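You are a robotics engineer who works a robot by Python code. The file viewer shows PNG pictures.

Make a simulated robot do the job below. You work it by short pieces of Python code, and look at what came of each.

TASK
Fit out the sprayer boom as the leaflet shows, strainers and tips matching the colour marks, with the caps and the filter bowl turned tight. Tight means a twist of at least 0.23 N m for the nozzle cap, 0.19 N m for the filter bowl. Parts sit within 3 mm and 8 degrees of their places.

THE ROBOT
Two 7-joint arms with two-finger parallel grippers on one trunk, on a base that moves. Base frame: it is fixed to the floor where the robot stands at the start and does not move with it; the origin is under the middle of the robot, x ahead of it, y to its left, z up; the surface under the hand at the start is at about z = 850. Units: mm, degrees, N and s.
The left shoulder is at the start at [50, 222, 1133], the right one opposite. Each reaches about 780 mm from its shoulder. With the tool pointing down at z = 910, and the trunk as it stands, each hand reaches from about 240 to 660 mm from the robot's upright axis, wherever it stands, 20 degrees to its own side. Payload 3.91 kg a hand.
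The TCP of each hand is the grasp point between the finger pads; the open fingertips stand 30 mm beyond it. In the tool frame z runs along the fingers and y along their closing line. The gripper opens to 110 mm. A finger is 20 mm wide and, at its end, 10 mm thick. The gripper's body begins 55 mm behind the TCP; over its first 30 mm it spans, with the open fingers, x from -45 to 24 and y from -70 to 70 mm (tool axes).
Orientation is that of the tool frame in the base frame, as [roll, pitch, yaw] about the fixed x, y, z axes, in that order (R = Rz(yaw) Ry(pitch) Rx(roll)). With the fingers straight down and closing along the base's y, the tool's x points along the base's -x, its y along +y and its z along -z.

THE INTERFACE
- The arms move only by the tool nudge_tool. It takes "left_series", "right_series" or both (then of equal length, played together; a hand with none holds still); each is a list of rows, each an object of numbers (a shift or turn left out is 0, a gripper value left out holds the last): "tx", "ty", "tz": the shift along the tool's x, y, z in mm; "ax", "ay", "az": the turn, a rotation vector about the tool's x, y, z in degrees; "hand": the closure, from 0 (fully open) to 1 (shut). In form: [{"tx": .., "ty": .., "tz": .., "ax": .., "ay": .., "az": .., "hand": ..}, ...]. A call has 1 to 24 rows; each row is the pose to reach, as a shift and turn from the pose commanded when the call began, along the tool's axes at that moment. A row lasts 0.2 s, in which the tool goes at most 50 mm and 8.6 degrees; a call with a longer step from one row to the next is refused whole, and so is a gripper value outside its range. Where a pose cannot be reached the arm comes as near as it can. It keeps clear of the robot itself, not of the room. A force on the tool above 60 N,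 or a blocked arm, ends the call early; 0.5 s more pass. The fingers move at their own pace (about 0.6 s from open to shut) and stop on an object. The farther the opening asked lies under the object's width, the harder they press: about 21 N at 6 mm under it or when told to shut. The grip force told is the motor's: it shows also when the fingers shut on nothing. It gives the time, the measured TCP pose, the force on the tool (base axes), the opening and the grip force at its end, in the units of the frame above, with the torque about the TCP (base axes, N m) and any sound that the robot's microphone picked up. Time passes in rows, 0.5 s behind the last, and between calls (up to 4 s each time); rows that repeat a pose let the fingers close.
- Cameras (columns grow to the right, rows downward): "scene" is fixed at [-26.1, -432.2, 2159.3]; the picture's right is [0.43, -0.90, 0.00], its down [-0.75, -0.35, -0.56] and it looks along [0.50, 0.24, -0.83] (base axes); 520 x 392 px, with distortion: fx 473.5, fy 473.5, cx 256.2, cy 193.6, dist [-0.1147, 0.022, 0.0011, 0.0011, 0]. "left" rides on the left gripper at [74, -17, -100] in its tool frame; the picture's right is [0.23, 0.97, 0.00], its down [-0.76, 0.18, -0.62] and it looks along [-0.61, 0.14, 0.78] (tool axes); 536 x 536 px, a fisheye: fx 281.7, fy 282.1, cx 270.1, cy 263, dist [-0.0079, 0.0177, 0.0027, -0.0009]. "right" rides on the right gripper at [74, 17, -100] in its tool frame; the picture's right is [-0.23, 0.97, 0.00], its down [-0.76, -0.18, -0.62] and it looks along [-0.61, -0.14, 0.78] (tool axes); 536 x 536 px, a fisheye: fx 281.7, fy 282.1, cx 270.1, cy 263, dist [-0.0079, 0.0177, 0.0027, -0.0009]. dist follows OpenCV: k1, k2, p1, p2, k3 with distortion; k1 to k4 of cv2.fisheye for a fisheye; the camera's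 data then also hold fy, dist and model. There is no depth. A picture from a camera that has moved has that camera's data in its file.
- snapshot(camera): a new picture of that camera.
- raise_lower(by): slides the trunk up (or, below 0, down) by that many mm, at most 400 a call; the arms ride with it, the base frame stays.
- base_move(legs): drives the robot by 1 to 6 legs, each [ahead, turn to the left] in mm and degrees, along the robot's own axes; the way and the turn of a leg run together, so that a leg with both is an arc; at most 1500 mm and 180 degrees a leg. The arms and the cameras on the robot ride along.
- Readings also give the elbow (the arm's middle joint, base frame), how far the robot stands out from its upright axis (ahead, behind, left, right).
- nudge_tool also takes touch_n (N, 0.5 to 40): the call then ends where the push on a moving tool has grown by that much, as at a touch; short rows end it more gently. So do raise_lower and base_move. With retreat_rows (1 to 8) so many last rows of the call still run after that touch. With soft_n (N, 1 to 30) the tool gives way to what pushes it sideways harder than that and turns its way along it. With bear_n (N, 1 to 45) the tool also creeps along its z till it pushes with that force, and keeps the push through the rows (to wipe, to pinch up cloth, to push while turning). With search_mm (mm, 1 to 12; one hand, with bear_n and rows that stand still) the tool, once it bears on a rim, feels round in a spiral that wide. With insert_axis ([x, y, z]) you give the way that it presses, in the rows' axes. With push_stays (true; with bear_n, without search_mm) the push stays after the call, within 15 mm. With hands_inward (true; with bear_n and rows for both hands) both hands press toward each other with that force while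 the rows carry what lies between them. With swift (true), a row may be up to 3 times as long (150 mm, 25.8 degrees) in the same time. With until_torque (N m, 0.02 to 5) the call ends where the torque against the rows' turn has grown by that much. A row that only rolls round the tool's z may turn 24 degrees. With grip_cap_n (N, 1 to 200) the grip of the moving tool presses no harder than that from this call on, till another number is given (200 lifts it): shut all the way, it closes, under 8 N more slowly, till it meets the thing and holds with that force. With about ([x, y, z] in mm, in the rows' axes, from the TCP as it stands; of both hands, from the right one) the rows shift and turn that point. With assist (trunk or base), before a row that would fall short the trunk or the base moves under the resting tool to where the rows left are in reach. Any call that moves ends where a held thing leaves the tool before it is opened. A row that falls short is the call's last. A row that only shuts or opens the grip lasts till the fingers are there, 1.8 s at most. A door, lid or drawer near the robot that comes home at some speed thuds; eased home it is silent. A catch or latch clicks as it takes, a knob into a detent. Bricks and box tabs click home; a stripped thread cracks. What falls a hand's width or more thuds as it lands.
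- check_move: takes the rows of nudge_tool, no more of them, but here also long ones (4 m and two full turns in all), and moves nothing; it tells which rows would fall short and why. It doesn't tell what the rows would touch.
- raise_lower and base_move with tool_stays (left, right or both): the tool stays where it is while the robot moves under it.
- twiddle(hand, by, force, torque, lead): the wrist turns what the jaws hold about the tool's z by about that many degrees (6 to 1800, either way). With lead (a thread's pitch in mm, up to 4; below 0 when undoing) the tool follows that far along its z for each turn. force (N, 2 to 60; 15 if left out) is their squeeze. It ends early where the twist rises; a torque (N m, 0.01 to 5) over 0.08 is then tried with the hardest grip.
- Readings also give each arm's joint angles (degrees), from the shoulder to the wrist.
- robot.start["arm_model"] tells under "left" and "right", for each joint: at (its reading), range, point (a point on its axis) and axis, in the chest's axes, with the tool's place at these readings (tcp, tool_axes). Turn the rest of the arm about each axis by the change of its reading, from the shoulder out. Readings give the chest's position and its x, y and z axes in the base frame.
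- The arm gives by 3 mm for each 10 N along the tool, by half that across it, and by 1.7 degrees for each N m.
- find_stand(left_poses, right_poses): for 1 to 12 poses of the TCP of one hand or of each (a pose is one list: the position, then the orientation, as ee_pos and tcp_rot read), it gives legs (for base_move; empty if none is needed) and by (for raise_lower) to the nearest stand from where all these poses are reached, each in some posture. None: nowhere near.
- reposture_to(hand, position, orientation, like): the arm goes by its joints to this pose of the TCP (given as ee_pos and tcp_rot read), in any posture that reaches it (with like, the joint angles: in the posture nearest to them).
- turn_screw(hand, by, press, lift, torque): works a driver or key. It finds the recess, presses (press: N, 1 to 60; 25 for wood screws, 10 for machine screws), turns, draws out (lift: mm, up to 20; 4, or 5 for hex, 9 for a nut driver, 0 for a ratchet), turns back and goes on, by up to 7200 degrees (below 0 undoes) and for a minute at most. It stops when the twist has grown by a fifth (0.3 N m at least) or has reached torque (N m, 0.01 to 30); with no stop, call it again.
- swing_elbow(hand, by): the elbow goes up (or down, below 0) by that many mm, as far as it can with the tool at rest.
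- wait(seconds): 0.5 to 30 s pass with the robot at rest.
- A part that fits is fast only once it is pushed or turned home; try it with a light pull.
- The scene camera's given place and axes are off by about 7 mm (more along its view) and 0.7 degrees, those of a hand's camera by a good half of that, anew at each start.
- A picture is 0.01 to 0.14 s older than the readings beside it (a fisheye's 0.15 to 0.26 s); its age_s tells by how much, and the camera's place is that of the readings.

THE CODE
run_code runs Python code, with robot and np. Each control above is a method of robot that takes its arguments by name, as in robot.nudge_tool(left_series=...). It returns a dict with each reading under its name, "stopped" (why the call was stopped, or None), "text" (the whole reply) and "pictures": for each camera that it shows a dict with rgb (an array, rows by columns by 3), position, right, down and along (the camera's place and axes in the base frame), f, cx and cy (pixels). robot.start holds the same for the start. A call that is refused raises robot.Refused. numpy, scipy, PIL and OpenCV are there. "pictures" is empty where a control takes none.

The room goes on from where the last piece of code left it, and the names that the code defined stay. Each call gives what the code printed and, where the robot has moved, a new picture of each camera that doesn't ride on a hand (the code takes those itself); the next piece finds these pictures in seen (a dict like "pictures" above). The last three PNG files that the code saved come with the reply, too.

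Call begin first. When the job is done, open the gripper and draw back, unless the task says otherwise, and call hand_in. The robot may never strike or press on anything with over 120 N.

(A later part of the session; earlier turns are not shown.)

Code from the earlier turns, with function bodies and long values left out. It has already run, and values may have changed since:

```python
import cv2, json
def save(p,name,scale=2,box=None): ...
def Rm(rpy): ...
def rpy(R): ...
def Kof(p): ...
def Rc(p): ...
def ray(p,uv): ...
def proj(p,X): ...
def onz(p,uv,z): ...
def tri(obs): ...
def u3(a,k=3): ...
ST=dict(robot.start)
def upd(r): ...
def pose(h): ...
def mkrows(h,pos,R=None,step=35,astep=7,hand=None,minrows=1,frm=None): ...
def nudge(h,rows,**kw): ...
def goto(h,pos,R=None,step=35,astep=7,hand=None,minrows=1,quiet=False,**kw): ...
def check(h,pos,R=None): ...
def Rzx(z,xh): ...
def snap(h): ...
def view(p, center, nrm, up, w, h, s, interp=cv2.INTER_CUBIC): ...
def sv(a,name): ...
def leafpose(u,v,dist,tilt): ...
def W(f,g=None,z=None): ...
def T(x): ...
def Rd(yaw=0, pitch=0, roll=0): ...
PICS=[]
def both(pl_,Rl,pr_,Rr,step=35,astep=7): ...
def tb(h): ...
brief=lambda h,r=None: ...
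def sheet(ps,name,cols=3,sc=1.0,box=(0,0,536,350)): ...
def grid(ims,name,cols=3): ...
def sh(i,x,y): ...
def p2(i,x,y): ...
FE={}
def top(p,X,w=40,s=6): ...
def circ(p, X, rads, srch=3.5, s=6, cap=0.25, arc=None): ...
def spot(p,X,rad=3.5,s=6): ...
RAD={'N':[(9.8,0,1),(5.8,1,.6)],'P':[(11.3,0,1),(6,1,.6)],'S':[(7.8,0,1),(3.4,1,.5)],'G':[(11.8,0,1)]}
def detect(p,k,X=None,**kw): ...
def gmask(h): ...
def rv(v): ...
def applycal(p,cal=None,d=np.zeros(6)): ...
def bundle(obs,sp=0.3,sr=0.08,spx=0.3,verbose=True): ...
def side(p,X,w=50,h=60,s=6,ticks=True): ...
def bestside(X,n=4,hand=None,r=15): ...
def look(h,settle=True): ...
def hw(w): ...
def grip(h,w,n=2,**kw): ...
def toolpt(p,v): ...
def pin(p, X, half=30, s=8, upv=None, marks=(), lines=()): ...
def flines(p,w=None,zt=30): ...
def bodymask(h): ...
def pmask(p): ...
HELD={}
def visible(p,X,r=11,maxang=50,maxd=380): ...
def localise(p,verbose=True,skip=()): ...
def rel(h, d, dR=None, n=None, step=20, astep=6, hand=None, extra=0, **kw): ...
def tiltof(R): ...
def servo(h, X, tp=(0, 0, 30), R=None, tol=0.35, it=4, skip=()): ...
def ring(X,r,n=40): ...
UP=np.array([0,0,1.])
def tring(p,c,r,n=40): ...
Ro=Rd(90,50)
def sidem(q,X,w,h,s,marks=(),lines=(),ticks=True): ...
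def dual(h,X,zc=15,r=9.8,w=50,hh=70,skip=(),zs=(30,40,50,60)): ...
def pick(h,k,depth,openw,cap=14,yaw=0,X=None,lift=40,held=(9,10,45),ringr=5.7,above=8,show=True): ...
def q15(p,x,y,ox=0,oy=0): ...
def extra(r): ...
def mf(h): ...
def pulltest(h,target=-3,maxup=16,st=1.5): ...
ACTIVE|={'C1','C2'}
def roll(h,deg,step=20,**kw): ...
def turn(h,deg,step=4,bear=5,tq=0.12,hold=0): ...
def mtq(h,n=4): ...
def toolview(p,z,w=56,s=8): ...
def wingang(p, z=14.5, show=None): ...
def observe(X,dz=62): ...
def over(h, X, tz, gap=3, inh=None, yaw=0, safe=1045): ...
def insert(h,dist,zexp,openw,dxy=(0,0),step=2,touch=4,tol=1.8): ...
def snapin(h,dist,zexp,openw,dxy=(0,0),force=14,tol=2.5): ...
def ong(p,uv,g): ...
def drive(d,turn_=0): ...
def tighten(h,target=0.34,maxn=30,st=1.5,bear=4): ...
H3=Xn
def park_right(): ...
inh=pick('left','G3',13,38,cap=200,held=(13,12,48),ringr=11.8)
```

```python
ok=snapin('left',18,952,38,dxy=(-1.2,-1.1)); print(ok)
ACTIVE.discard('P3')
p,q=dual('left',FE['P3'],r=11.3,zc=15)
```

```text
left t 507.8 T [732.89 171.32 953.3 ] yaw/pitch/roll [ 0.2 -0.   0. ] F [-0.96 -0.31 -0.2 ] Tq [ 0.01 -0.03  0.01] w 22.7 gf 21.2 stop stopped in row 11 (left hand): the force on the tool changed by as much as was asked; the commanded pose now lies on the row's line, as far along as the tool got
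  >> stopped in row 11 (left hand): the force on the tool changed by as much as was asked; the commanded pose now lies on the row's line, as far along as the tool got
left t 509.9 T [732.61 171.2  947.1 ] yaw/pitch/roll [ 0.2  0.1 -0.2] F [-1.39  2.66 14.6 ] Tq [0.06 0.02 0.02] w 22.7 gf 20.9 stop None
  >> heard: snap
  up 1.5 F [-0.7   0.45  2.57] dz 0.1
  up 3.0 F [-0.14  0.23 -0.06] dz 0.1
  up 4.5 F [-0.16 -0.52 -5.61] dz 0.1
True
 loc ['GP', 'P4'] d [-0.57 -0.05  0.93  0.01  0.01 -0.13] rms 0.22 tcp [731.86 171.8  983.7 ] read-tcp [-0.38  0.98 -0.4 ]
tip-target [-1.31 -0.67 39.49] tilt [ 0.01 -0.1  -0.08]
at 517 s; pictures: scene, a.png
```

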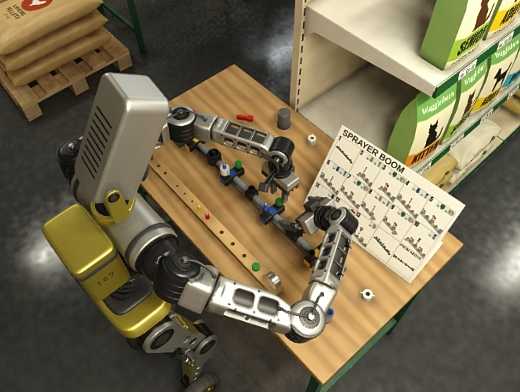

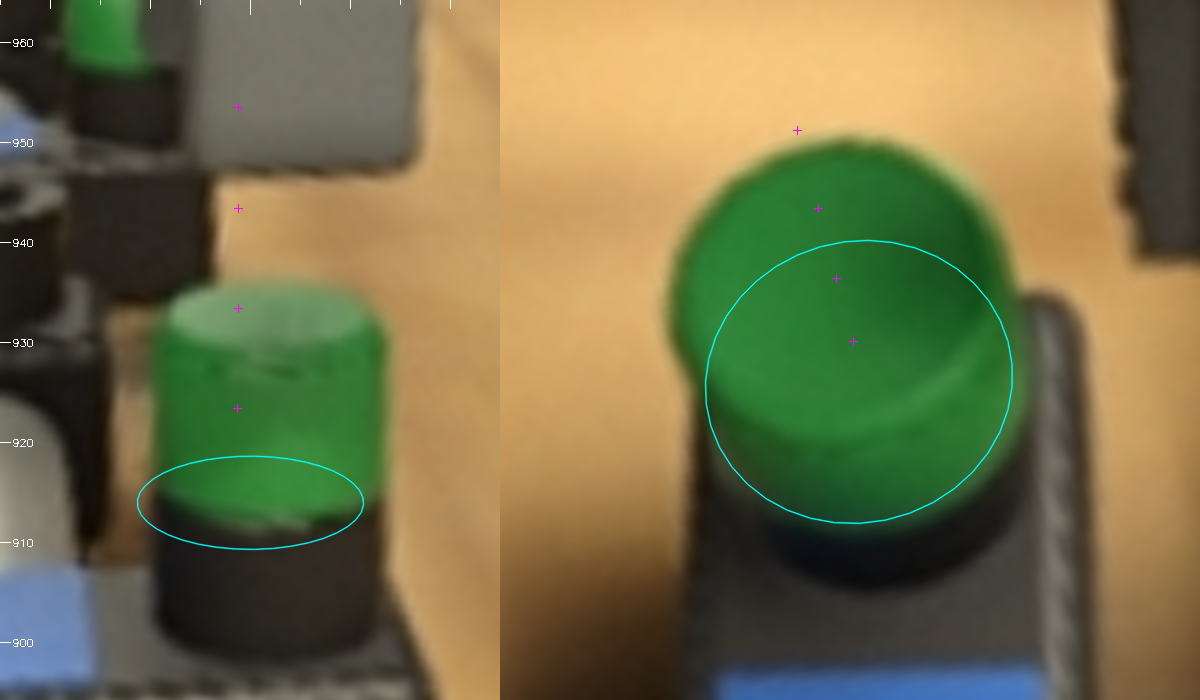

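```python
goto('right',W(640,-60,1070),Ro,quiet=True)
rel('left',[0,0,70],step=25)
goto('left',W(790,380,1050),Rd(4,30),hand=hw(50),quiet=True)
drive(70)
R3=Rd(4,30); G=FE['C3']-UP*7.5; tp=np.array([0,0,20.])
print(check('left',G-R3@tp+UP*50,R3),check('left',G-R3@tp,R3))
```

```text
axis [314.11 261.93   0.  ] heading 0.40000000000000213
left hand would fall short: row 6 (row 6: the arm is stretched; short by 16.0 mm and 0.0 degrees; no clear posture reaches the last pose from here; it does with the base 100.0 mm ahead and 0.0 to the left; with assist the robot looks for a place from which the rows are in reach) left hand would fall short: row 6 (row 6: the arm is stretched; short by 30.0 mm and 0.0 degrees; no clear posture reaches the last pose from here; it does with the base 100.0 mm ahead and 0.0 to the left; with assist the robot looks for a place from which the rows are in reach)
at 523 s; pictures: scene
```

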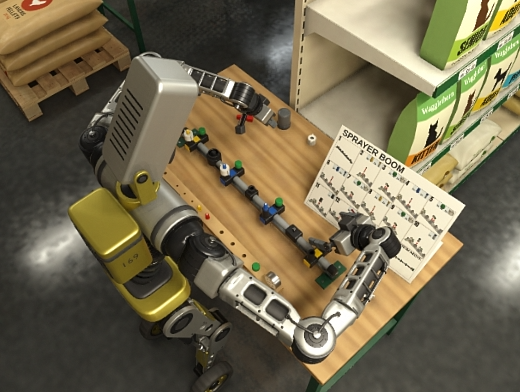

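```python
drive(0,-13)
print(check('left',G-R3@tp+UP*50,R3),check('left',G-R3@tp,R3)); tb('left');tb('right')
```

```text
axis [311.16 259.21   0.  ] heading -12.7
every row is in reach every row is in reach
left t 524.1 T [ 874.53  253.36 1048.5 ] yaw/pitch/roll [-8.7 29.7 -0.3] F [0.01 0.22 0.6 ] Tq [-0.05 -0.02  0.02] w 50.0 gf 0.0 stop None
right t 524.1 T [ 626.43 -139.9  1071.  ] yaw/pitch/roll [77.1 49.8 -0.3] F [ 1.07 -0.19  0.3 ] Tq [-0.01 -0.03 -0.02] w 109.8 gf 0.0 stop None
at 524 s; pictures: scene
```

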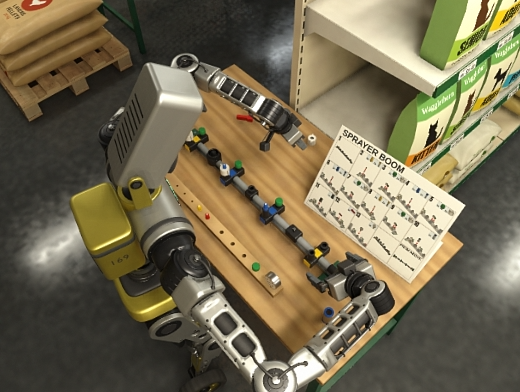

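```python
goto('left',W(930,320,1030),R3,quiet=True)
a=look('left')
goto('left',G-R3@tp+UP*45,R3,step=20)
b=look('left')
ob=[];ims=[]
for p in(a,b):
    Xn,sc,vis=circ(p,FE['C3'],RAD['C'],srch=5); print(T(Xn),sc); ob.append((p,proj(p,Xn)[0])); ims.append(top(p,Xn,56,8))
FE['C3']=Xn; ACTIVE.add('C3')
ims.append(cv2.resize(pin(b,Xn,50,6,lines=flines(b)),(448,448)))
grid(ims,'a.png',3)
```

```text
left t 527.6 T [1021.69  317.17  930.8 ] yaw/pitch/roll [ 4.  30.4  0.3] F [-0.56 -0.47  0.2 ] Tq [0.01 0.02 0.  ] w 50.0 gf 0.0 stop None
[1032.2   315.18  875.9 ] 1.3552577068124085
[1032.87  316.38  875.9 ] 1.2452764945175046
at 528 s; pictures: scene, a.png
```

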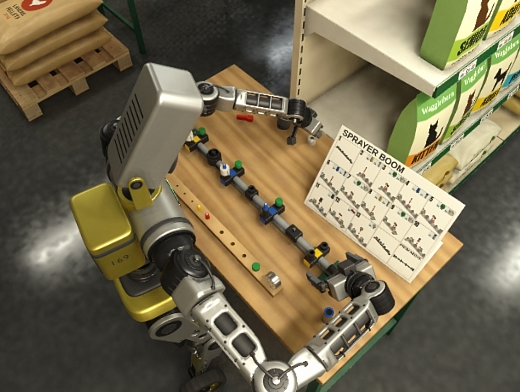

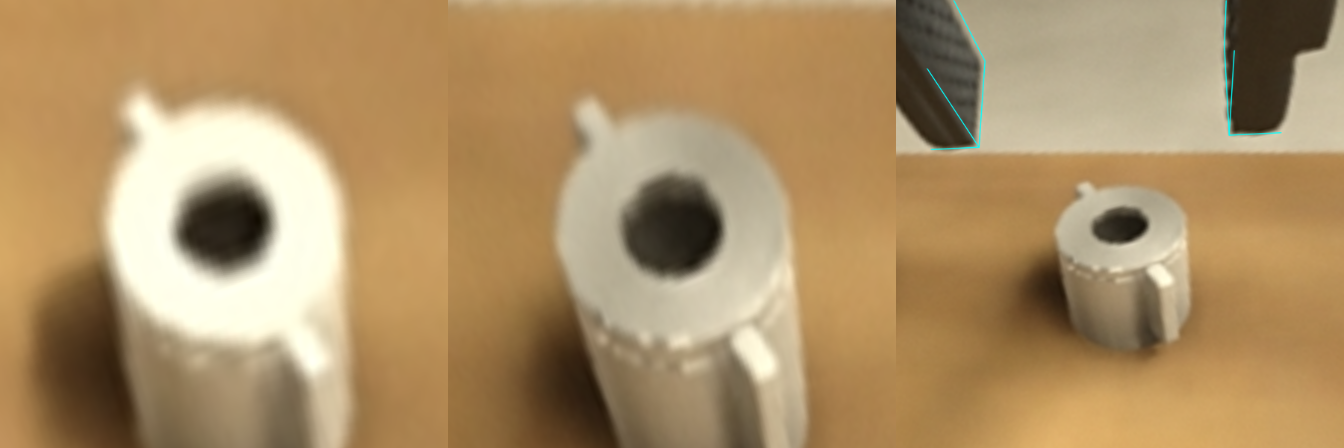

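```python
R3=Rd(10,30); G=FE['C3']-UP*7.0
goto('left',G-R3@tp+UP*30,R3,step=10)
p=localise(look('left')); e=T(G-toolpt(p,tp)[0]); print(e)
r=rel('left',e,step=5,touch_n=4); tb('left')
p=localise(look('left')); print(T(G-toolpt(p,tp)[0])); im1=pin(p,G,40,7)
if not r['stopped']:
    grip('left',0,n=3,grip_cap_n=200); tb('left'); ACTIVE.discard('C3'); zgrip=ST['left_ee_pos'][2]
    rel('left',[0,0,40],step=8); tb('left')
    p=look('left'); grid([im1,pin(p,toolpt(p,tp)[0],40,7)],'a.png',2)
```

```text
left t 528.8 T [1023.17  312.58  917.8 ] yaw/pitch/roll [ 9.8 29.9 -0.2] F [-0.01  0.76  0.  ] Tq [-0.03 -0.   -0.02] w 50.0 gf 0.1 stop None
 loc ['C3'] d [ 0.02 -0.2   0.05 -0.   -0.   -0.  ] rms 0.01 tcp [1023.68  313.87  917.56] read-tcp [-0.63 -1.02  0.44]
[ -0.66   0.94 -31.32]
left t 531.2 T [1023.87  313.98  886.2 ] yaw/pitch/roll [ 9.7 29.9 -0.2] F [ 0.56 -0.52  0.5 ] Tq [ 0.01 -0.02 -0.01] w 50.0 gf 0.0 stop None
no features
[-1.16  1.    0.99]
left t 532.7 T [1023.81  313.85  886.  ] yaw/pitch/roll [ 9.7 29.9 -0.2] F [ 0.25 -0.33 -0.2 ] Tq [-0.01 -0.    0.03] w 28.4 gf 21.1 stop None
left t 534.2 T [1023.99  315.67  925.  ] yaw/pitch/roll [ 9.7 29.9 -0.2] F [-0.13  0.05 -0.3 ] Tq [-0.04  0.02  0.01] w 28.4 gf 21.2 stop None
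at 535 s; pictures: scene, a.png
```

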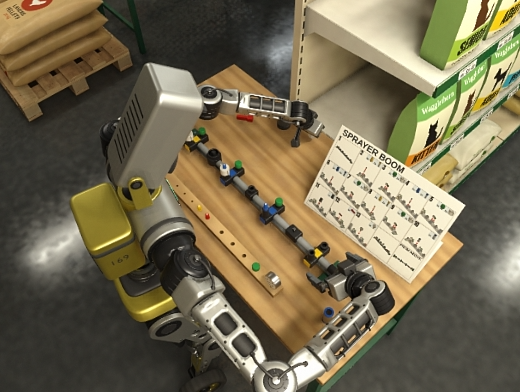

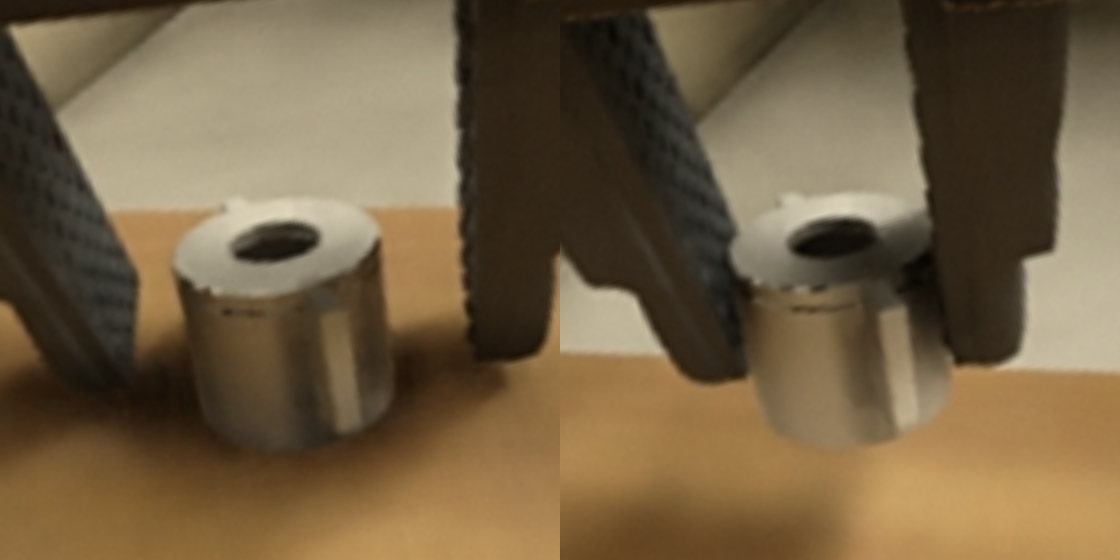

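```python
rel('left',[-105,0,0],step=25)
r=rel('left',[0,0,-30],step=6,touch_n=3)
r=rel('left',[0,0,-14],step=1,touch_n=3); tb('left')
if abs(ST['left_ee_pos'][2]-zgrip)<2.5:
    grip('left',50,n=2)
    Xc=pose('left')[0]+pose('left')[1]@tp; Xc[2]=875.9
    rel('left',[0,0,60],step=12)
    goto('left',Xc+UP*80,Rd(2),step=20)
    p=look('left'); Xn,sc,vis=circ(p,Xc,RAD['C'],srch=6); print(T(Xc),T(Xn),sc); FE['C3']=Xn; ACTIVE.add('C3')
    sv(top(p,Xn,56,8),'a.png')
```

```text
left t 541.2 T [918.8  314.31 885.6 ] yaw/pitch/roll [ 9.7 29.9 -0.3] F [0.3  0.57 0.4 ] Tq [0.03 0.03 0.02] w 28.4 gf 20.9 stop stopped in row 15 (left hand): the force on the tool changed by as much as was asked; the commanded pose now lies on the row's line, as far along as the tool got
left t 545.1 T [929.03 314.89 956.6 ] yaw/pitch/roll [ 2.3 -0.1 -0.1] F [0.97 0.54 0.3 ] Tq [-0.01 -0.02  0.02] w 49.7 gf 0.2 stop None
[928.6  315.97 875.9 ] [927.02 315.31 875.9 ] 1.7219038652481118
at 546 s; pictures: scene, a.png
```

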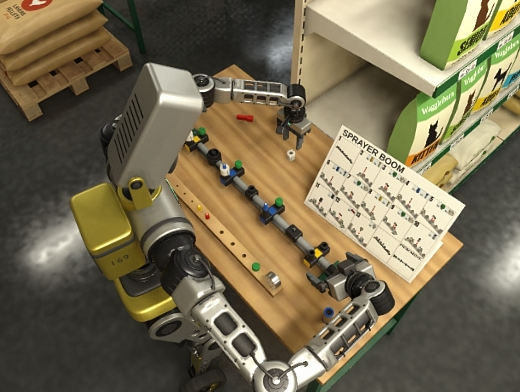

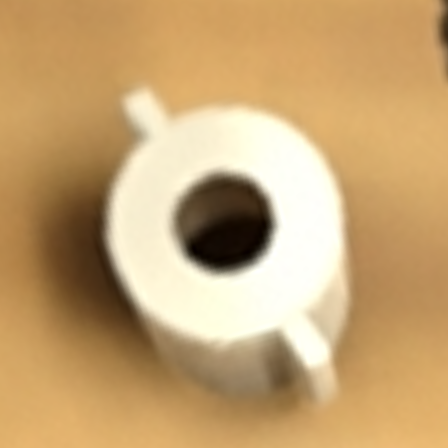

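```python
inh=pick('left','C3',17,50,cap=200,yaw=2.5,held=(22,12,40),ringr=15)
def inhand_cap(p,z=13):
    # centre of the cap's top in the tool frame (tool upright)
    X=toolpt(p,[0,0,z])[0]; Xn,sc,vis=circ(p,X,[(14.4,0,.6),(6.3,1,1)],srch=3); return p['R2'].T@(Xn-p['tcp2']),sc
inh,sc=inhand_cap(PICS[-1]); print(inh,sc)
rel('left',[0,0,130],step=30)
goto('left',W(730,230,1060),Rd(2),quiet=True)
r=roll('left',-145);extra(r)
over('left',FE['N3']+UP*29,38,gap=5,inh=inh,yaw=147,safe=1060)
goto('right',W(664,55,1005),Ro,quiet=True)
p,q=dual('left',FE['N3']+UP*27,r=5.7,zc=0)
```

```text
servo 0 n 1 err [-0.41 -0.74  1.91] ang 0.33 read-tcp [-0.35  0.78  1.41]
 servo 1 n 1 err [ 0.8  -0.   -0.55] ang 0.49 read-tcp [-0.74 -0.95 -0.15]
 servo 2 n 1 err [-0.32  0.25 -0.08] ang 0.27 read-tcp [ 0.48 -0.36 -0.18]
no features
in hand [ 0.81 -0.73 13.17]
left t 553.3 T [927.65 316.79 889.4 ] yaw/pitch/roll [2.6 0.3 0. ] F [0.4  0.83 0.  ] Tq [0.01 0.   0.  ] w 28.3 gf 21.1 stop None
left t 555.0 T [928.13 315.69 929.4 ] yaw/pitch/roll [2.6 0.3 0. ] F [-0.3   0.19  0.6 ] Tq [0.   0.02 0.02] w 28.3 gf 20.8 stop None
no features
[ 1.16  0.13 12.99] 1.4196472595766874
 n 5 corr [  0.22   0.34 -13.06] tilt [147.     0.09   0.05]
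 loc ['BR', 'G4', 'GP', 'N4', 'P4'] d [-0.72  0.33  0.76 -0.04  0.07 -0.14] rms 0.89 tcp [ 676.22  173.28 1011.51] read-tcp [ 0.58 -0.68 -0.61]
tip-target [-0.62  0.24 14.94] tilt [147.05   0.12   0.08]
at 566 s; pictures: scene, b.png, a.png
```

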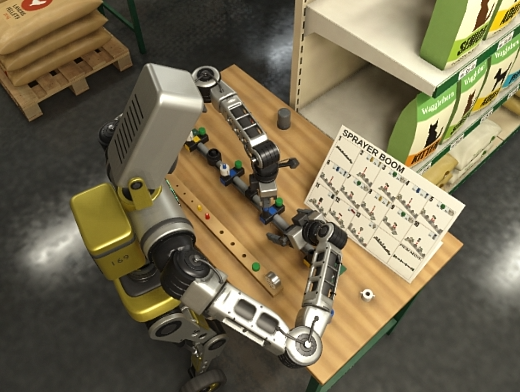

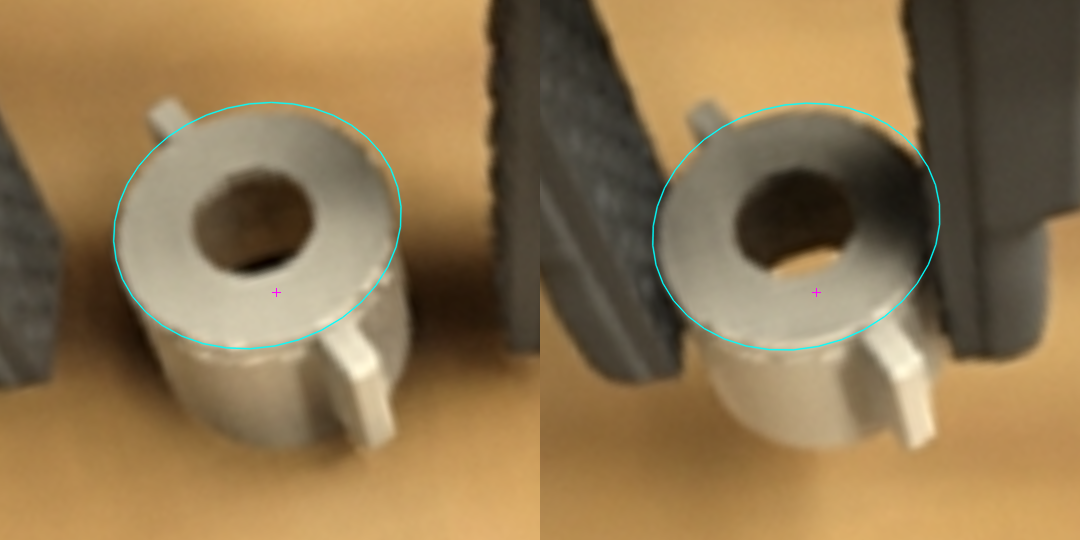

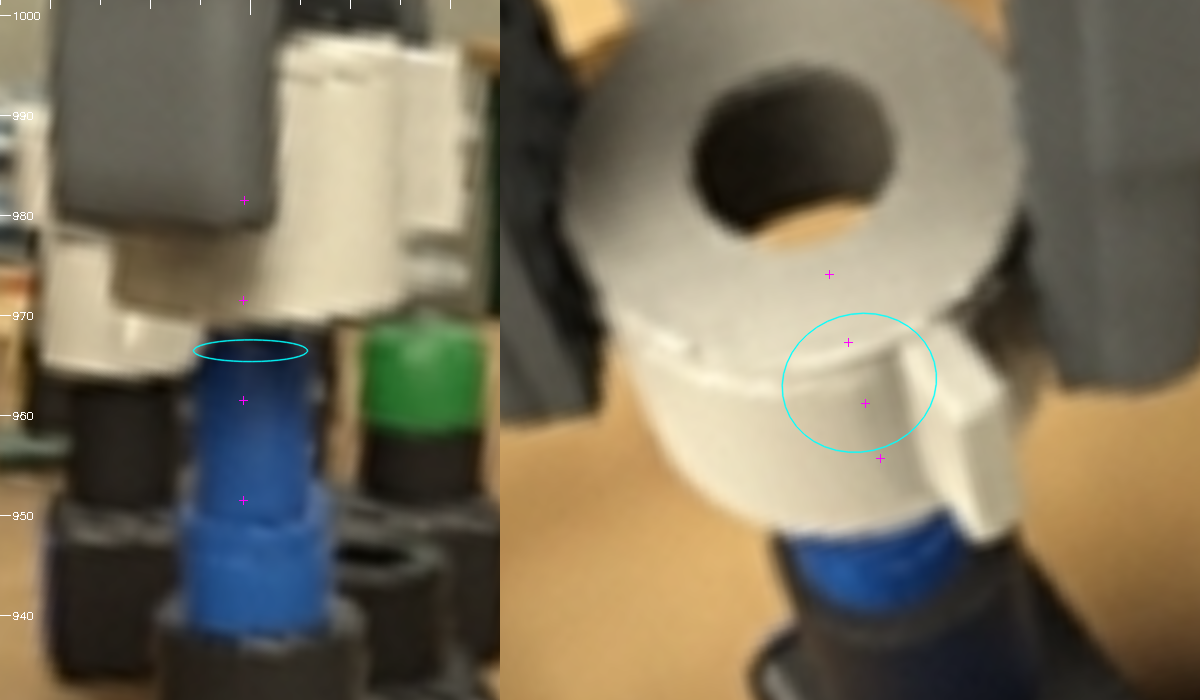

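```python
r=rel('left',[-0.2,-1.2,-4],n=2,touch_n=3)
r=rel('left',[0,0,-16],step=2,touch_n=3);tb('left')
if not r['stopped']: r=rel('left',[0,0,-27],step=1.2,touch_n=3);tb('left')
p,q=dual('left',FE['N3']+UP*20,r=5.7,zc=0)
goto('right',W(650,-40,1030),Ro,quiet=True)
```

```text
left t 569.2 T [676.96 171.25 990.4 ] yaw/pitch/roll [147.2   0.1  -0. ] F [-0.91  0.58 -0.5 ] Tq [-0.01  0.03  0.  ] w 28.3 gf 20.5 stop None
left t 573.6 T [677.69 172.33 969.7 ] yaw/pitch/roll [147.2   0.1  -0. ] F [-0.57  0.3   0.4 ] Tq [ 0.05 -0.01  0.  ] w 28.3 gf 20.9 stop stopped in row 20 (left hand): the force on the tool changed by as much as was asked; the commanded pose now lies on the row's line, as far along as the tool got
 loc ['G4', 'GP'] d [-0.62 -0.5   0.85 -0.03  0.09 -0.04] rms 0.43 tcp [676.59 172.91 970.41] read-tcp [ 1.1  -0.57 -0.71]
tip-target [ -0.21  -0.09 -19.16] tilt [147.09   0.1   -0.03]
at 575 s; pictures: scene, a.png
```

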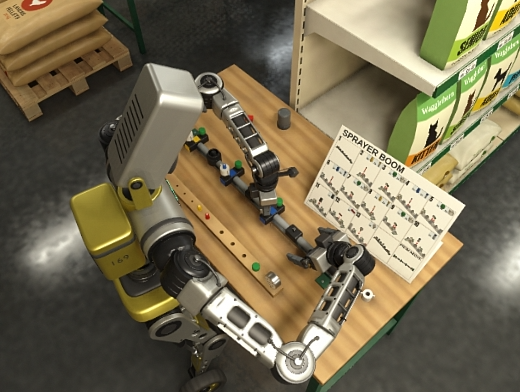

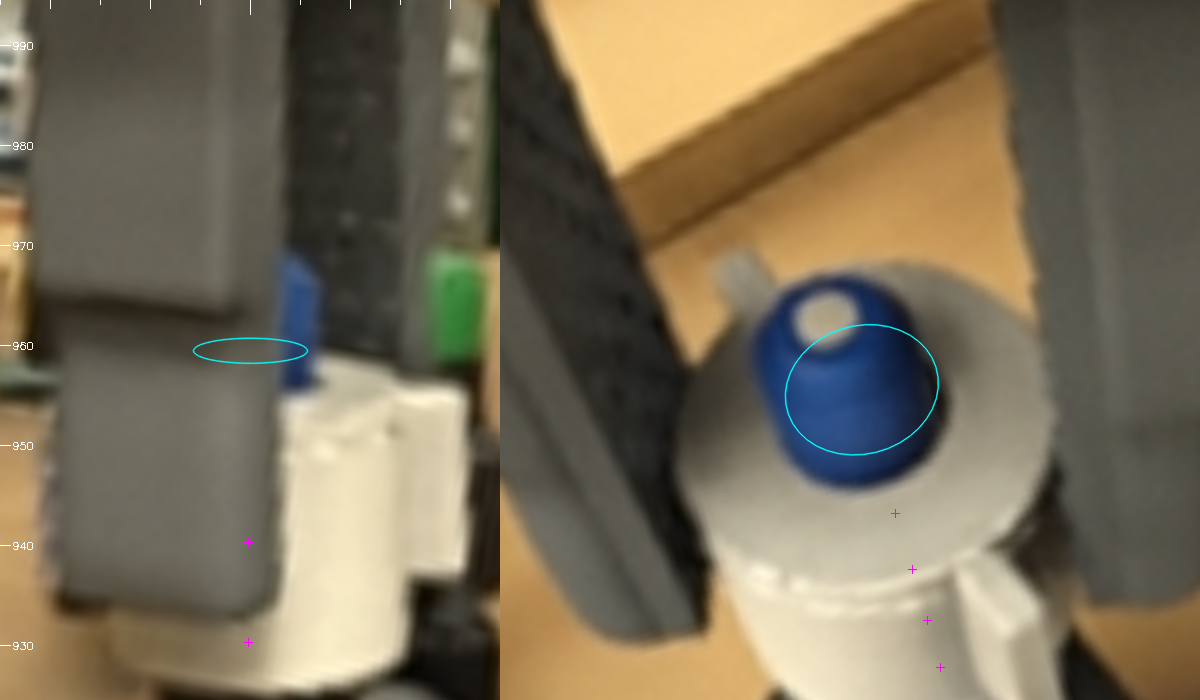

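```python
def turn(h,deg,step=4,bear=5,tq=0.12,about=None):
    n=int(np.ceil(abs(deg)/step)); rows=[{'az':deg*i/n} for i in range(1,n+1)]
    kw={}
    if bear: kw['bear_n']=bear
    if tq: kw['until_torque']=tq
    if about is not None: kw['about']=[float(x) for x in about]
    r=nudge(h,rows,**kw); tb(h); extra(r); return r
r=turn('left',60,step=4,about=[1,0,0])
if not r['stopped']: r=turn('left',24,step=2,tq=0.16,about=[1,0,0])
ims=[toolview(look('left'),14)]
t=tighten('left',target=0.33)
ims.append(toolview(look('left'),14)); grid(ims,'a.png',2)
```

```text
left t 578.6 T [677.99 172.14 967.4 ] yaw/pitch/roll [87.5 -0.   0.1] F [-0.24  3.28  4.1 ] Tq [ 0.   -0.01  0.01] w 28.3 gf 21.0 stop None
left t 582.6 T [677.99 172.14 967.  ] yaw/pitch/roll [68.4  0.1 -0.1] F [ 0.71 -0.12  0.  ] Tq [ 0.05  0.01 -0.19] w 28.3 gf 21.4 stop stopped in row 10 (left hand): the torque grew by the amount asked; the commanded pose is now the measured one
  >> stopped in row 10 (left hand): the torque grew by the amount asked; the commanded pose is now the measured one
[(67.9, 0.18, 0.19), (66.5, 0.21, 0.23), (65.0, 0.18, 0.12), (63.5, 0.21, 0.15), (62.0, 0.23, 0.23), (60.6, 0.25, 0.22), (59.2, 0.23, 0.26), (57.6, 0.28, 0.24), (56.2, 0.3, 0.29), (54.7, 0.35, 0.34)]
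left t 603.3 T [676.04 172.59 966.2 ] yaw/pitch/roll [54.7 -0.4 -0.1] F [-0.73 -0.32  2.9 ] Tq [-0.    0.01  0.34] w 28.7 gf 21.3 stop None
at 604 s; pictures: scene, a.png
```

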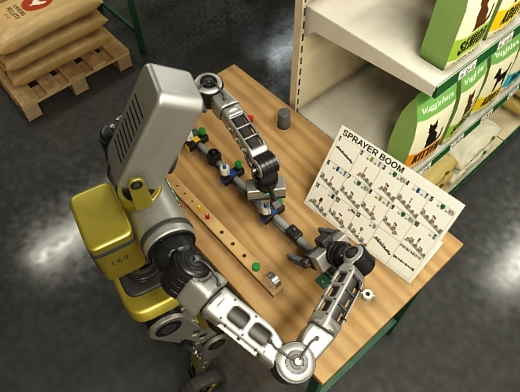

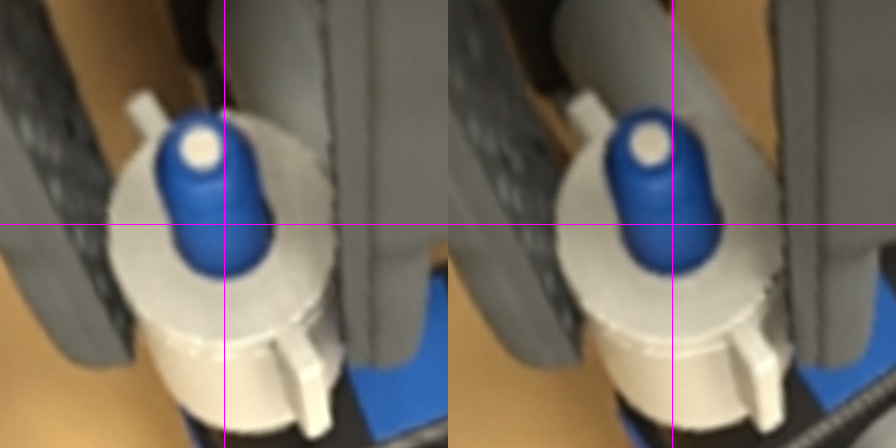

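```python
grip('left',50,n=2); HELD.pop('left',None)
rel('left',[0,0,60],step=10)
goto('left',W(655,140,1045),Rd(0))
goto('right',W(664,25,1005),Ro,quiet=True)
p,q=dual('left',FE['N3']+UP*14,r=15,zc=0)
for X in(FE['N4']+UP*30,FE['N4']+UP*110,FE['S2']+UP*23,FE['T4']+UP*18): print(check('left',X,Rd()))
```

```text
left t 608.2 T [ 654.78  139.28 1045.8 ] yaw/pitch/roll [-0.5 -0.4  0.2] F [-0.65 -0.51 -0.1 ] Tq [ 0.03 -0.01  0.04] w 49.6 gf 0.1 stop None
 loc ['G4', 'GP', 'N4', 'P4', 'T4', 'T5'] d [-0.2  -0.59  0.18 -0.04 -0.   -0.15] rms 0.20 tcp [ 654.61  140.18 1047.01] read-tcp [ 0.14 -0.58 -1.51]
tip-target [-22.36 -32.79  63.44] tilt [-0.29 -0.39  0.14]
left hand would fall short: row 6 (row 6: joint 2 at its end (1 is at the shoulder); short by 16.0 mm and 0.0 degrees; no clear posture reaches the last pose from here; it does with the base 100.0 mm ahead and 0.0 to the left; it does with the tool turned by [-14.0, 6.0, 0.0] degrees about the base axes; with assist the robot looks for a place from which the rows are in reach)
left hand would fall short: row 6 (row 6: the arm would meet the other arm; short by 22.0 mm and 0.0 degrees; no clear posture reaches the last pose from here; it does with the base 100.0 mm ahead and 0.0 to the left; it does with the tool turned by [-27.0, 12.0, 0.0] degrees about the base axes; with assist the robot looks for a place from which the rows are in reach)
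left hand would fall short: row 3, 4, 5, 6 (row 3: joint 4 at its end (1 is at the shoulder); short by 24.0 mm and 0.0 degrees; another posture of the arm reaches the last pose; with assist the robot looks for a place from which the rows are in reach)
left hand would fall short: row 6 (row 6: joint 4 at its end (1 is at the shoulder); short by 12.0 mm and 0.0 degrees; the last pose is in reach with the trunk moved by -250.0 mm; with assist the robot looks for a place from which the rows are in reach)
at 610 s; pictures: scene, a.png
```

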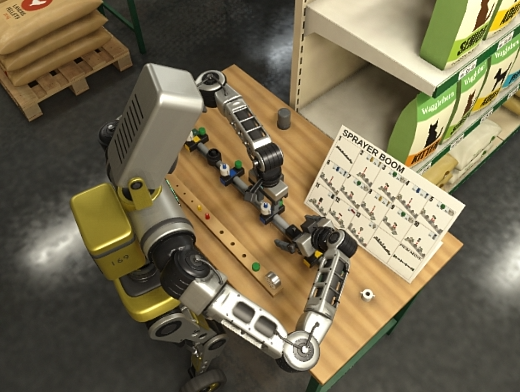

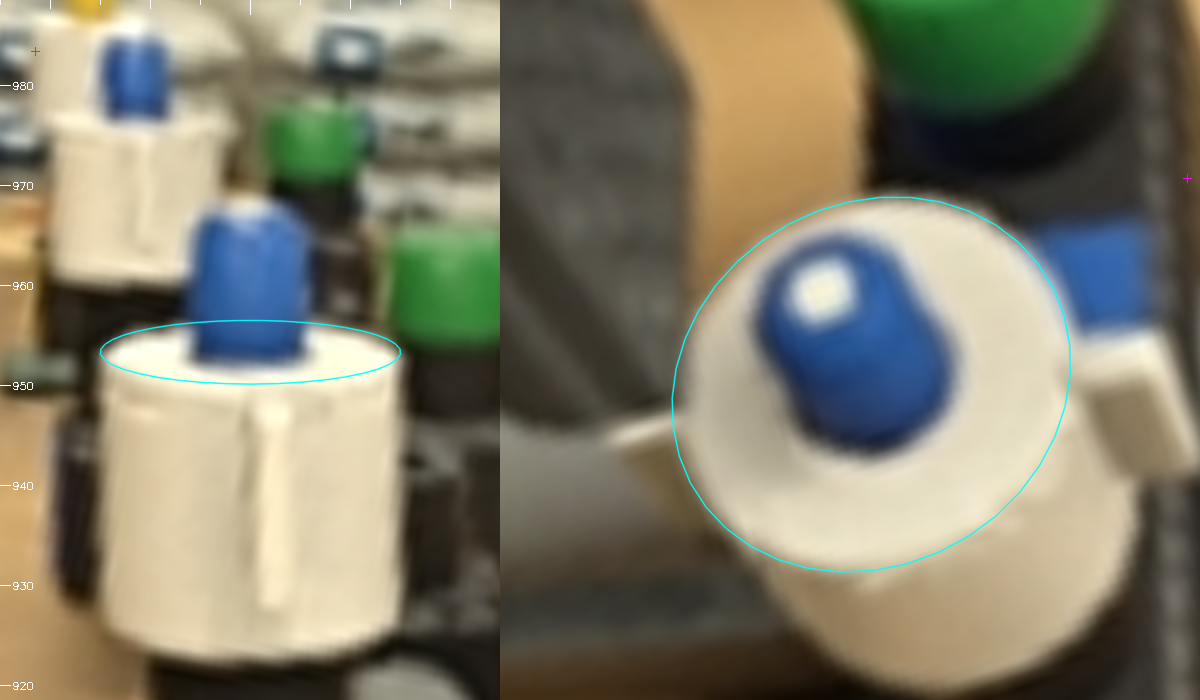

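```python
goto('right',W(640,-120,1070),Ro,quiet=True)
goto('left',W(700,400,1070),Rd(),quiet=True)
drive(0,13); drive(-68)
goto('left',W(560,660,1050),Rd(),hand=hw(27),quiet=True)
inh=pick('left','S2',7,27,held=(9,20,60),ringr=7.6)
rel('left',[0,0,115],step=25)
goto('left',W(680,350,1070),Rd(20),quiet=True)
goto('right',W(650,40,1080),Rd(110,50),quiet=True)
drive(0,-27); tb('left'); tb('right')
print(check('left',FE['N4']+UP*30,Rd()),check('left',FE['N4']+UP*110,Rd()),check('left',FE['P4']+UP*30,Rd()))
```

```text
axis [314.02 260.91   0.  ] heading 0.40000000000000213
axis [246.61 259.6    0.  ] heading 0.8000000000000007
 servo 0 n 2 err [-1.22  0.92  0.34] ang 0.39 read-tcp [-0.17  0.51  0.45]
 servo 1 n 2 err [-0.06 -0.61  0.6 ] ang 0.58 read-tcp [-1.73 -0.55 -0.39]
 servo 2 n 2 err [-0.66  0.06 -0.34] ang 0.32 read-tcp [-1.44 -0.18  0.47]
in hand [-0.31  0.17 23.61]
left t 625.2 T [548.32 672.57 915.2 ] yaw/pitch/roll [-0.3 -0.2  0.1] F [-0.77 -0.23 -0.6 ] Tq [0.02 0.01 0.  ] w 14.2 gf 14.2 stop None
left t 627.0 T [548.07 672.89 953.1 ] yaw/pitch/roll [-0.3 -0.2  0.1] F [ 0.18  0.08 -0.8 ] Tq [-0.    0.01  0.01] w 14.2 gf 13.5 stop None
axis [245.78 262.73   0.  ] heading -26.599999999999998
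left t 634.4 T [ 674.2   142.82 1071.6 ] yaw/pitch/roll [-7.2 -0.  -0.1] F [-1.52 -0.02  0.2 ] Tq [ 0.02 -0.    0.02] w 14.2 gf 13.5 stop None
right t 634.4 T [ 507.7  -119.26 1078.7 ] yaw/pitch/roll [82.9 50.  -0.1] F [-0.34  0.29 -0.1 ] Tq [-0.   -0.02  0.02] w 109.8 gf 0.0 stop None
every row is in reach every row is in reach every row is in reach
at 634 s; pictures: scene, b.png
```

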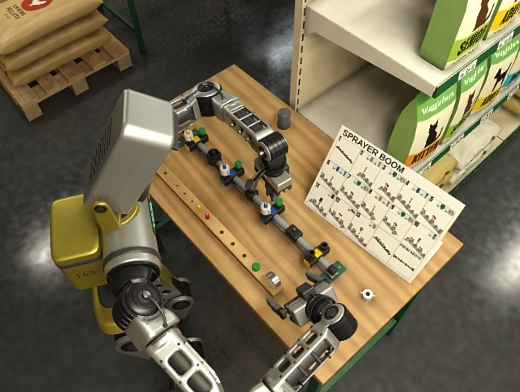

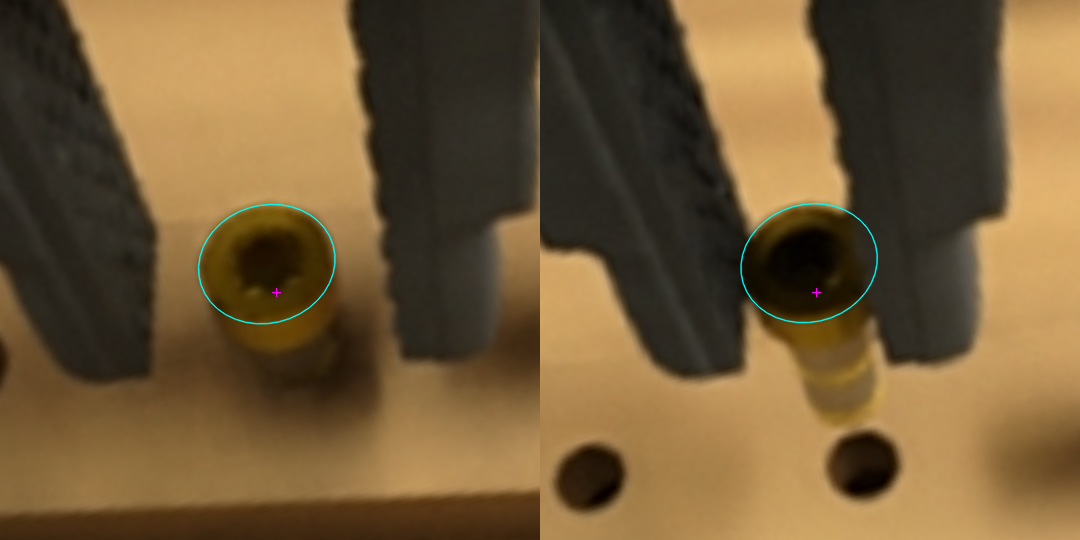

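```python
goto('right',W(655,-170,1060),Ro,quiet=True)
over('left',FE['N4']-UP*1,61,inh=inh,safe=1065)
observe(FE['N4'])
p,q=dual('left',FE['N4'])
```

```text
n 2 corr [ -0.4   -0.88 -13.21] tilt [ 0.05  0.18 -0.11]
 loc ['G4'] d [ 0.39  1.54  0.87  0.09  0.01 -0.06] rms 0.94 tcp [ 673.17  -25.54 1002.77] read-tcp [ 0.91 -1.87 -0.27]
tip-target [-0.88  0.83 32.29] tilt [ 0.05  0.18 -0.25]
at 642 s; pictures: scene, a.png
```

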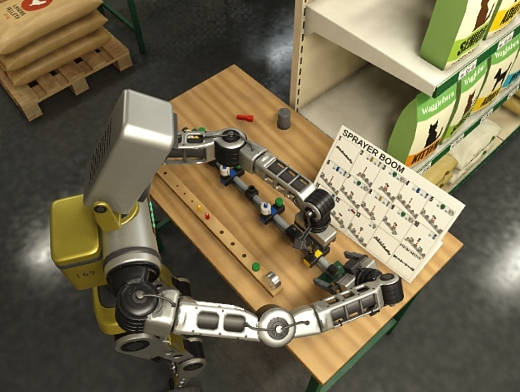

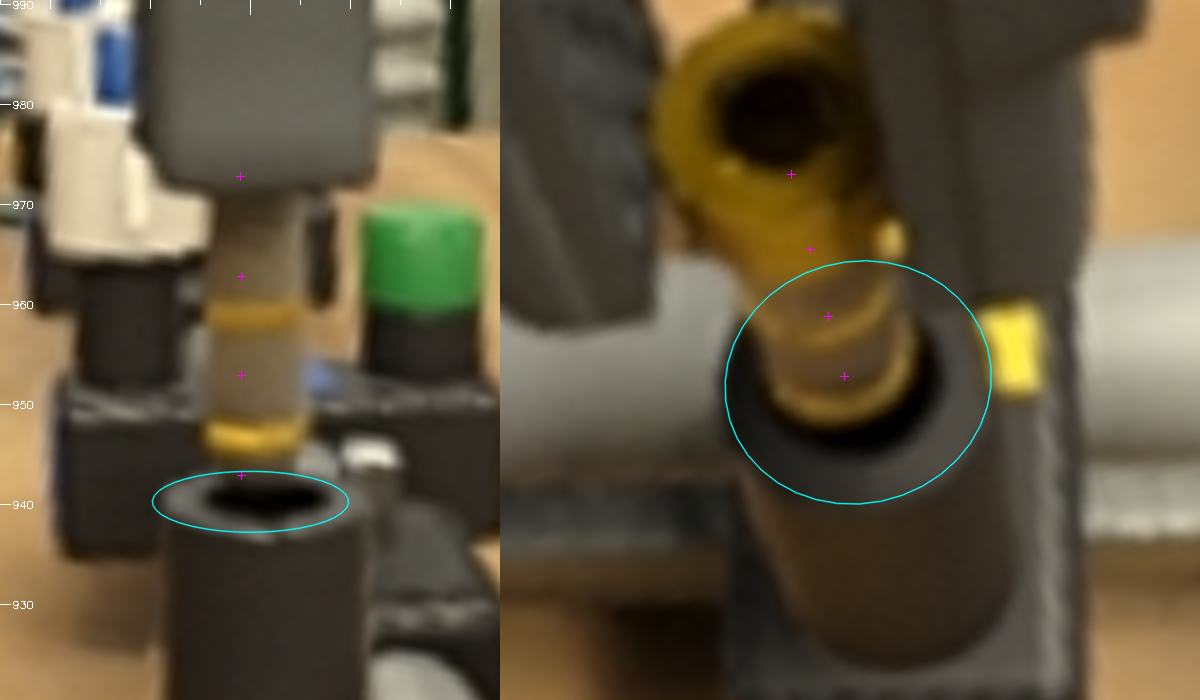

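```python
rel('left',[0.8,-0.6,-1],n=2)
ok=insert('left',35,971,27)
ACTIVE.discard('N4')
H4=FE['N4']+UP*7.2
p,q=dual('left',H4,r=7.6,zc=10)
Xn,sc,_=circ(p,H4,RAD['S']); print(T(Xn-H4),sc)
```

```text
left t 646.5 T [674.28 -27.1  970.4 ] yaw/pitch/roll [-0.1  0.4 -0.2] F [0.37 1.15 1.1 ] Tq [-0.   -0.02 -0.03] w 14.2 gf 12.8 stop stopped in row 18 (left hand): the force on the tool changed by as much as was asked; the commanded pose now lies on the row's line, as far along as the tool got
 loc ['G4'] d [-0.8   1.33  0.76  0.08  0.05  0.  ] rms 0.35 tcp [ 674.05  -25.58 1005.82] read-tcp [-0.47 -2.16 -0.82]
tip-target [-0.05  0.83 28.15] tilt [ 0.06  0.1  -0.19]
[-0.17  0.75  0.  ] 1.5877746160835813
at 649 s; pictures: scene, a.png
```

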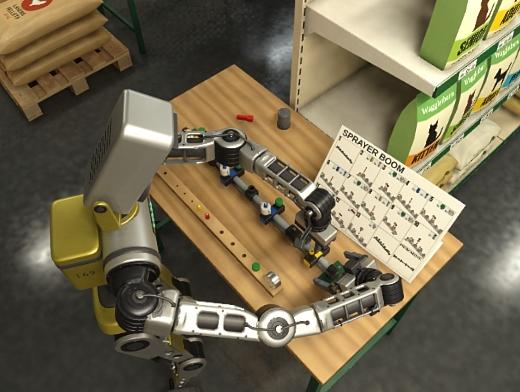

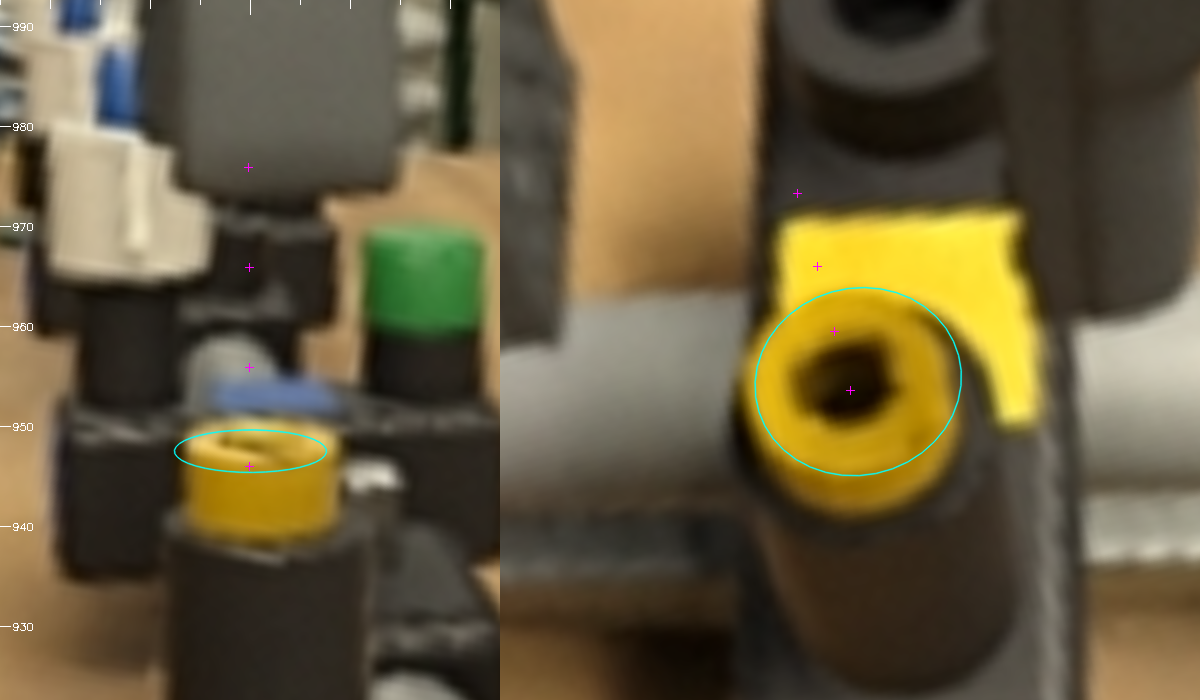

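```python
H4=Xn
def tuck_turned():
    goto('right',W(655,-170,1070),Ro,quiet=True)
    p0=pose('left')[0]; 
    if p0[2]<1060: rel('left',[0,0,1070-p0[2]],step=25)
    both(W(674,143,1070),Rd(-7),W(530,-140,1080),Rd(83,50))
tuck_turned(); drive(0,27)
goto('left',W(560,350,1050),Rd(),hand=hw(24),quiet=True)
inh=pick('left','T4',12,24)
rel('left',[0,0,120],step=25)
goto('left',W(680,350,1070),Rd(20),quiet=True)
drive(0,-27)
goto('right',W(655,-170,1060),Ro,quiet=True)
over('left',H4,44,inh=inh,safe=1060,gap=5)
observe(FE['N4'])
p,q=dual('left',H4,r=7.6,zc=10)
```

```text
axis [246.07 260.34   0.  ] heading 0.9000000000000021
 servo 0 n 1 err [-1.7  -0.08  0.47] ang 0.45 read-tcp [-2.23 -0.46  0.35]
 servo 1 n 1 err [ 0.34  0.41 -0.66] ang 0.17 read-tcp [-0.81 -0.65 -0.59]
in hand [ 0.32 -0.63 17.91]
left t 663.4 T [547.24 348.91 908.3 ] yaw/pitch/roll [0.1 0.1 0.1] F [-0.45  0.02 -0.6 ] Tq [ 0.03 -0.01  0.02] w 10.7 gf 13.1 stop None
left t 665.2 T [545.91 348.21 948.6 ] yaw/pitch/roll [0.2 0.1 0.1] F [-0.51  0.65  0.  ] Tq [ 0.02 -0.    0.02] w 10.7 gf 13.2 stop None
axis [244.23 263.02   0.  ] heading -26.099999999999998
 n 2 corr [  0.9   -1.27 -10.77] tilt [-0.26 -0.01 -0.03]
 loc ['G4'] d [ 0.15  1.39  0.8   0.08  0.01 -0.04] rms 0.32 tcp [673.81 -25.26 996.96] read-tcp [ 0.61 -0.9  -0.96]
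tip-target [-0.18  0.51 19.29] tilt [-0.37  0.01  0.04]
at 677 s; pictures: scene, b.png, a.png
```

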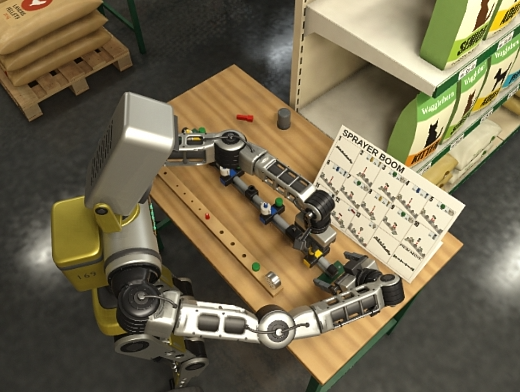

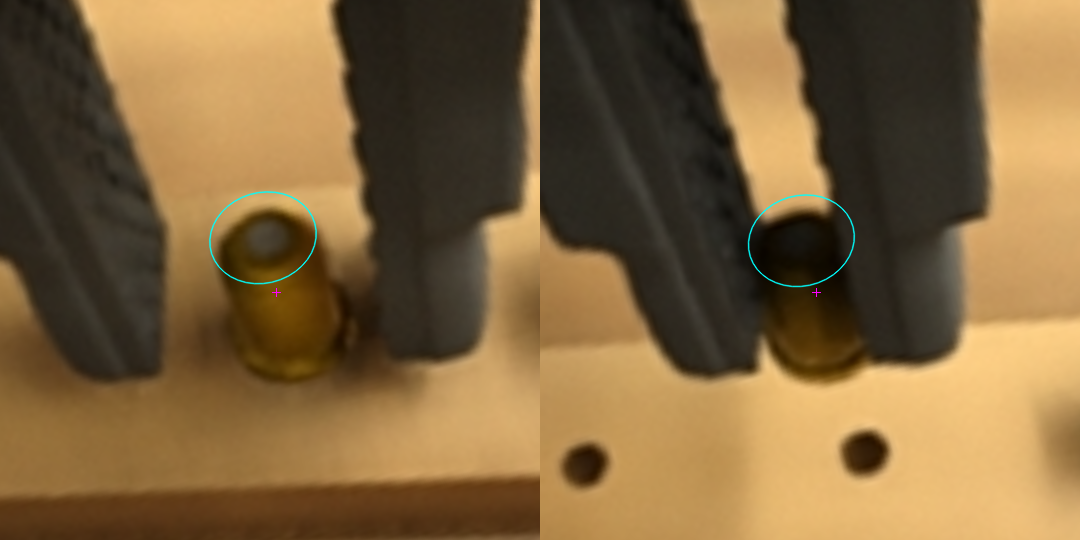

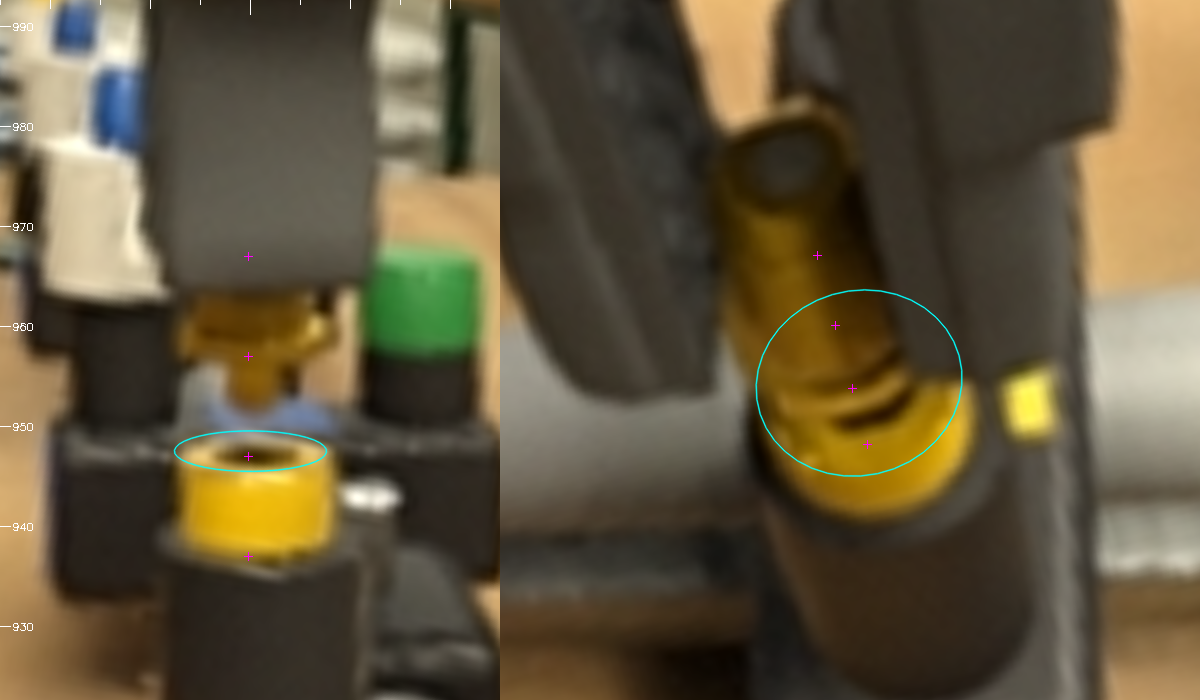

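```python
rel('left',[0.3,-0.8,-2],n=2)
ok=insert('left',13,986.5,24,step=1,touch=3)
p,q=dual('left',H4,r=7.6,zc=10)
```

```text
left t 680.5 T [673.07 -27.09 987.4 ] yaw/pitch/roll [-0.2  0.1 -0. ] F [ 0.29 -1.4   0.2 ] Tq [ 0.    0.02 -0.01] w 10.7 gf 13.1 stop stopped in row 11 (left hand): the force on the tool changed by as much as was asked; the commanded pose now lies on the row's line, as far along as the tool got
 loc ['G4'] d [-0.04  1.37  0.72  0.09  0.02 -0.03] rms 0.45 tcp [ 673.51  -26.17 1022.45] read-tcp [ 2.04 -0.59 -1.25]
tip-target [-0.44 -0.42 44.78] tilt [-0.41  0.07 -0.  ]
at 683 s; pictures: scene, a.png
```

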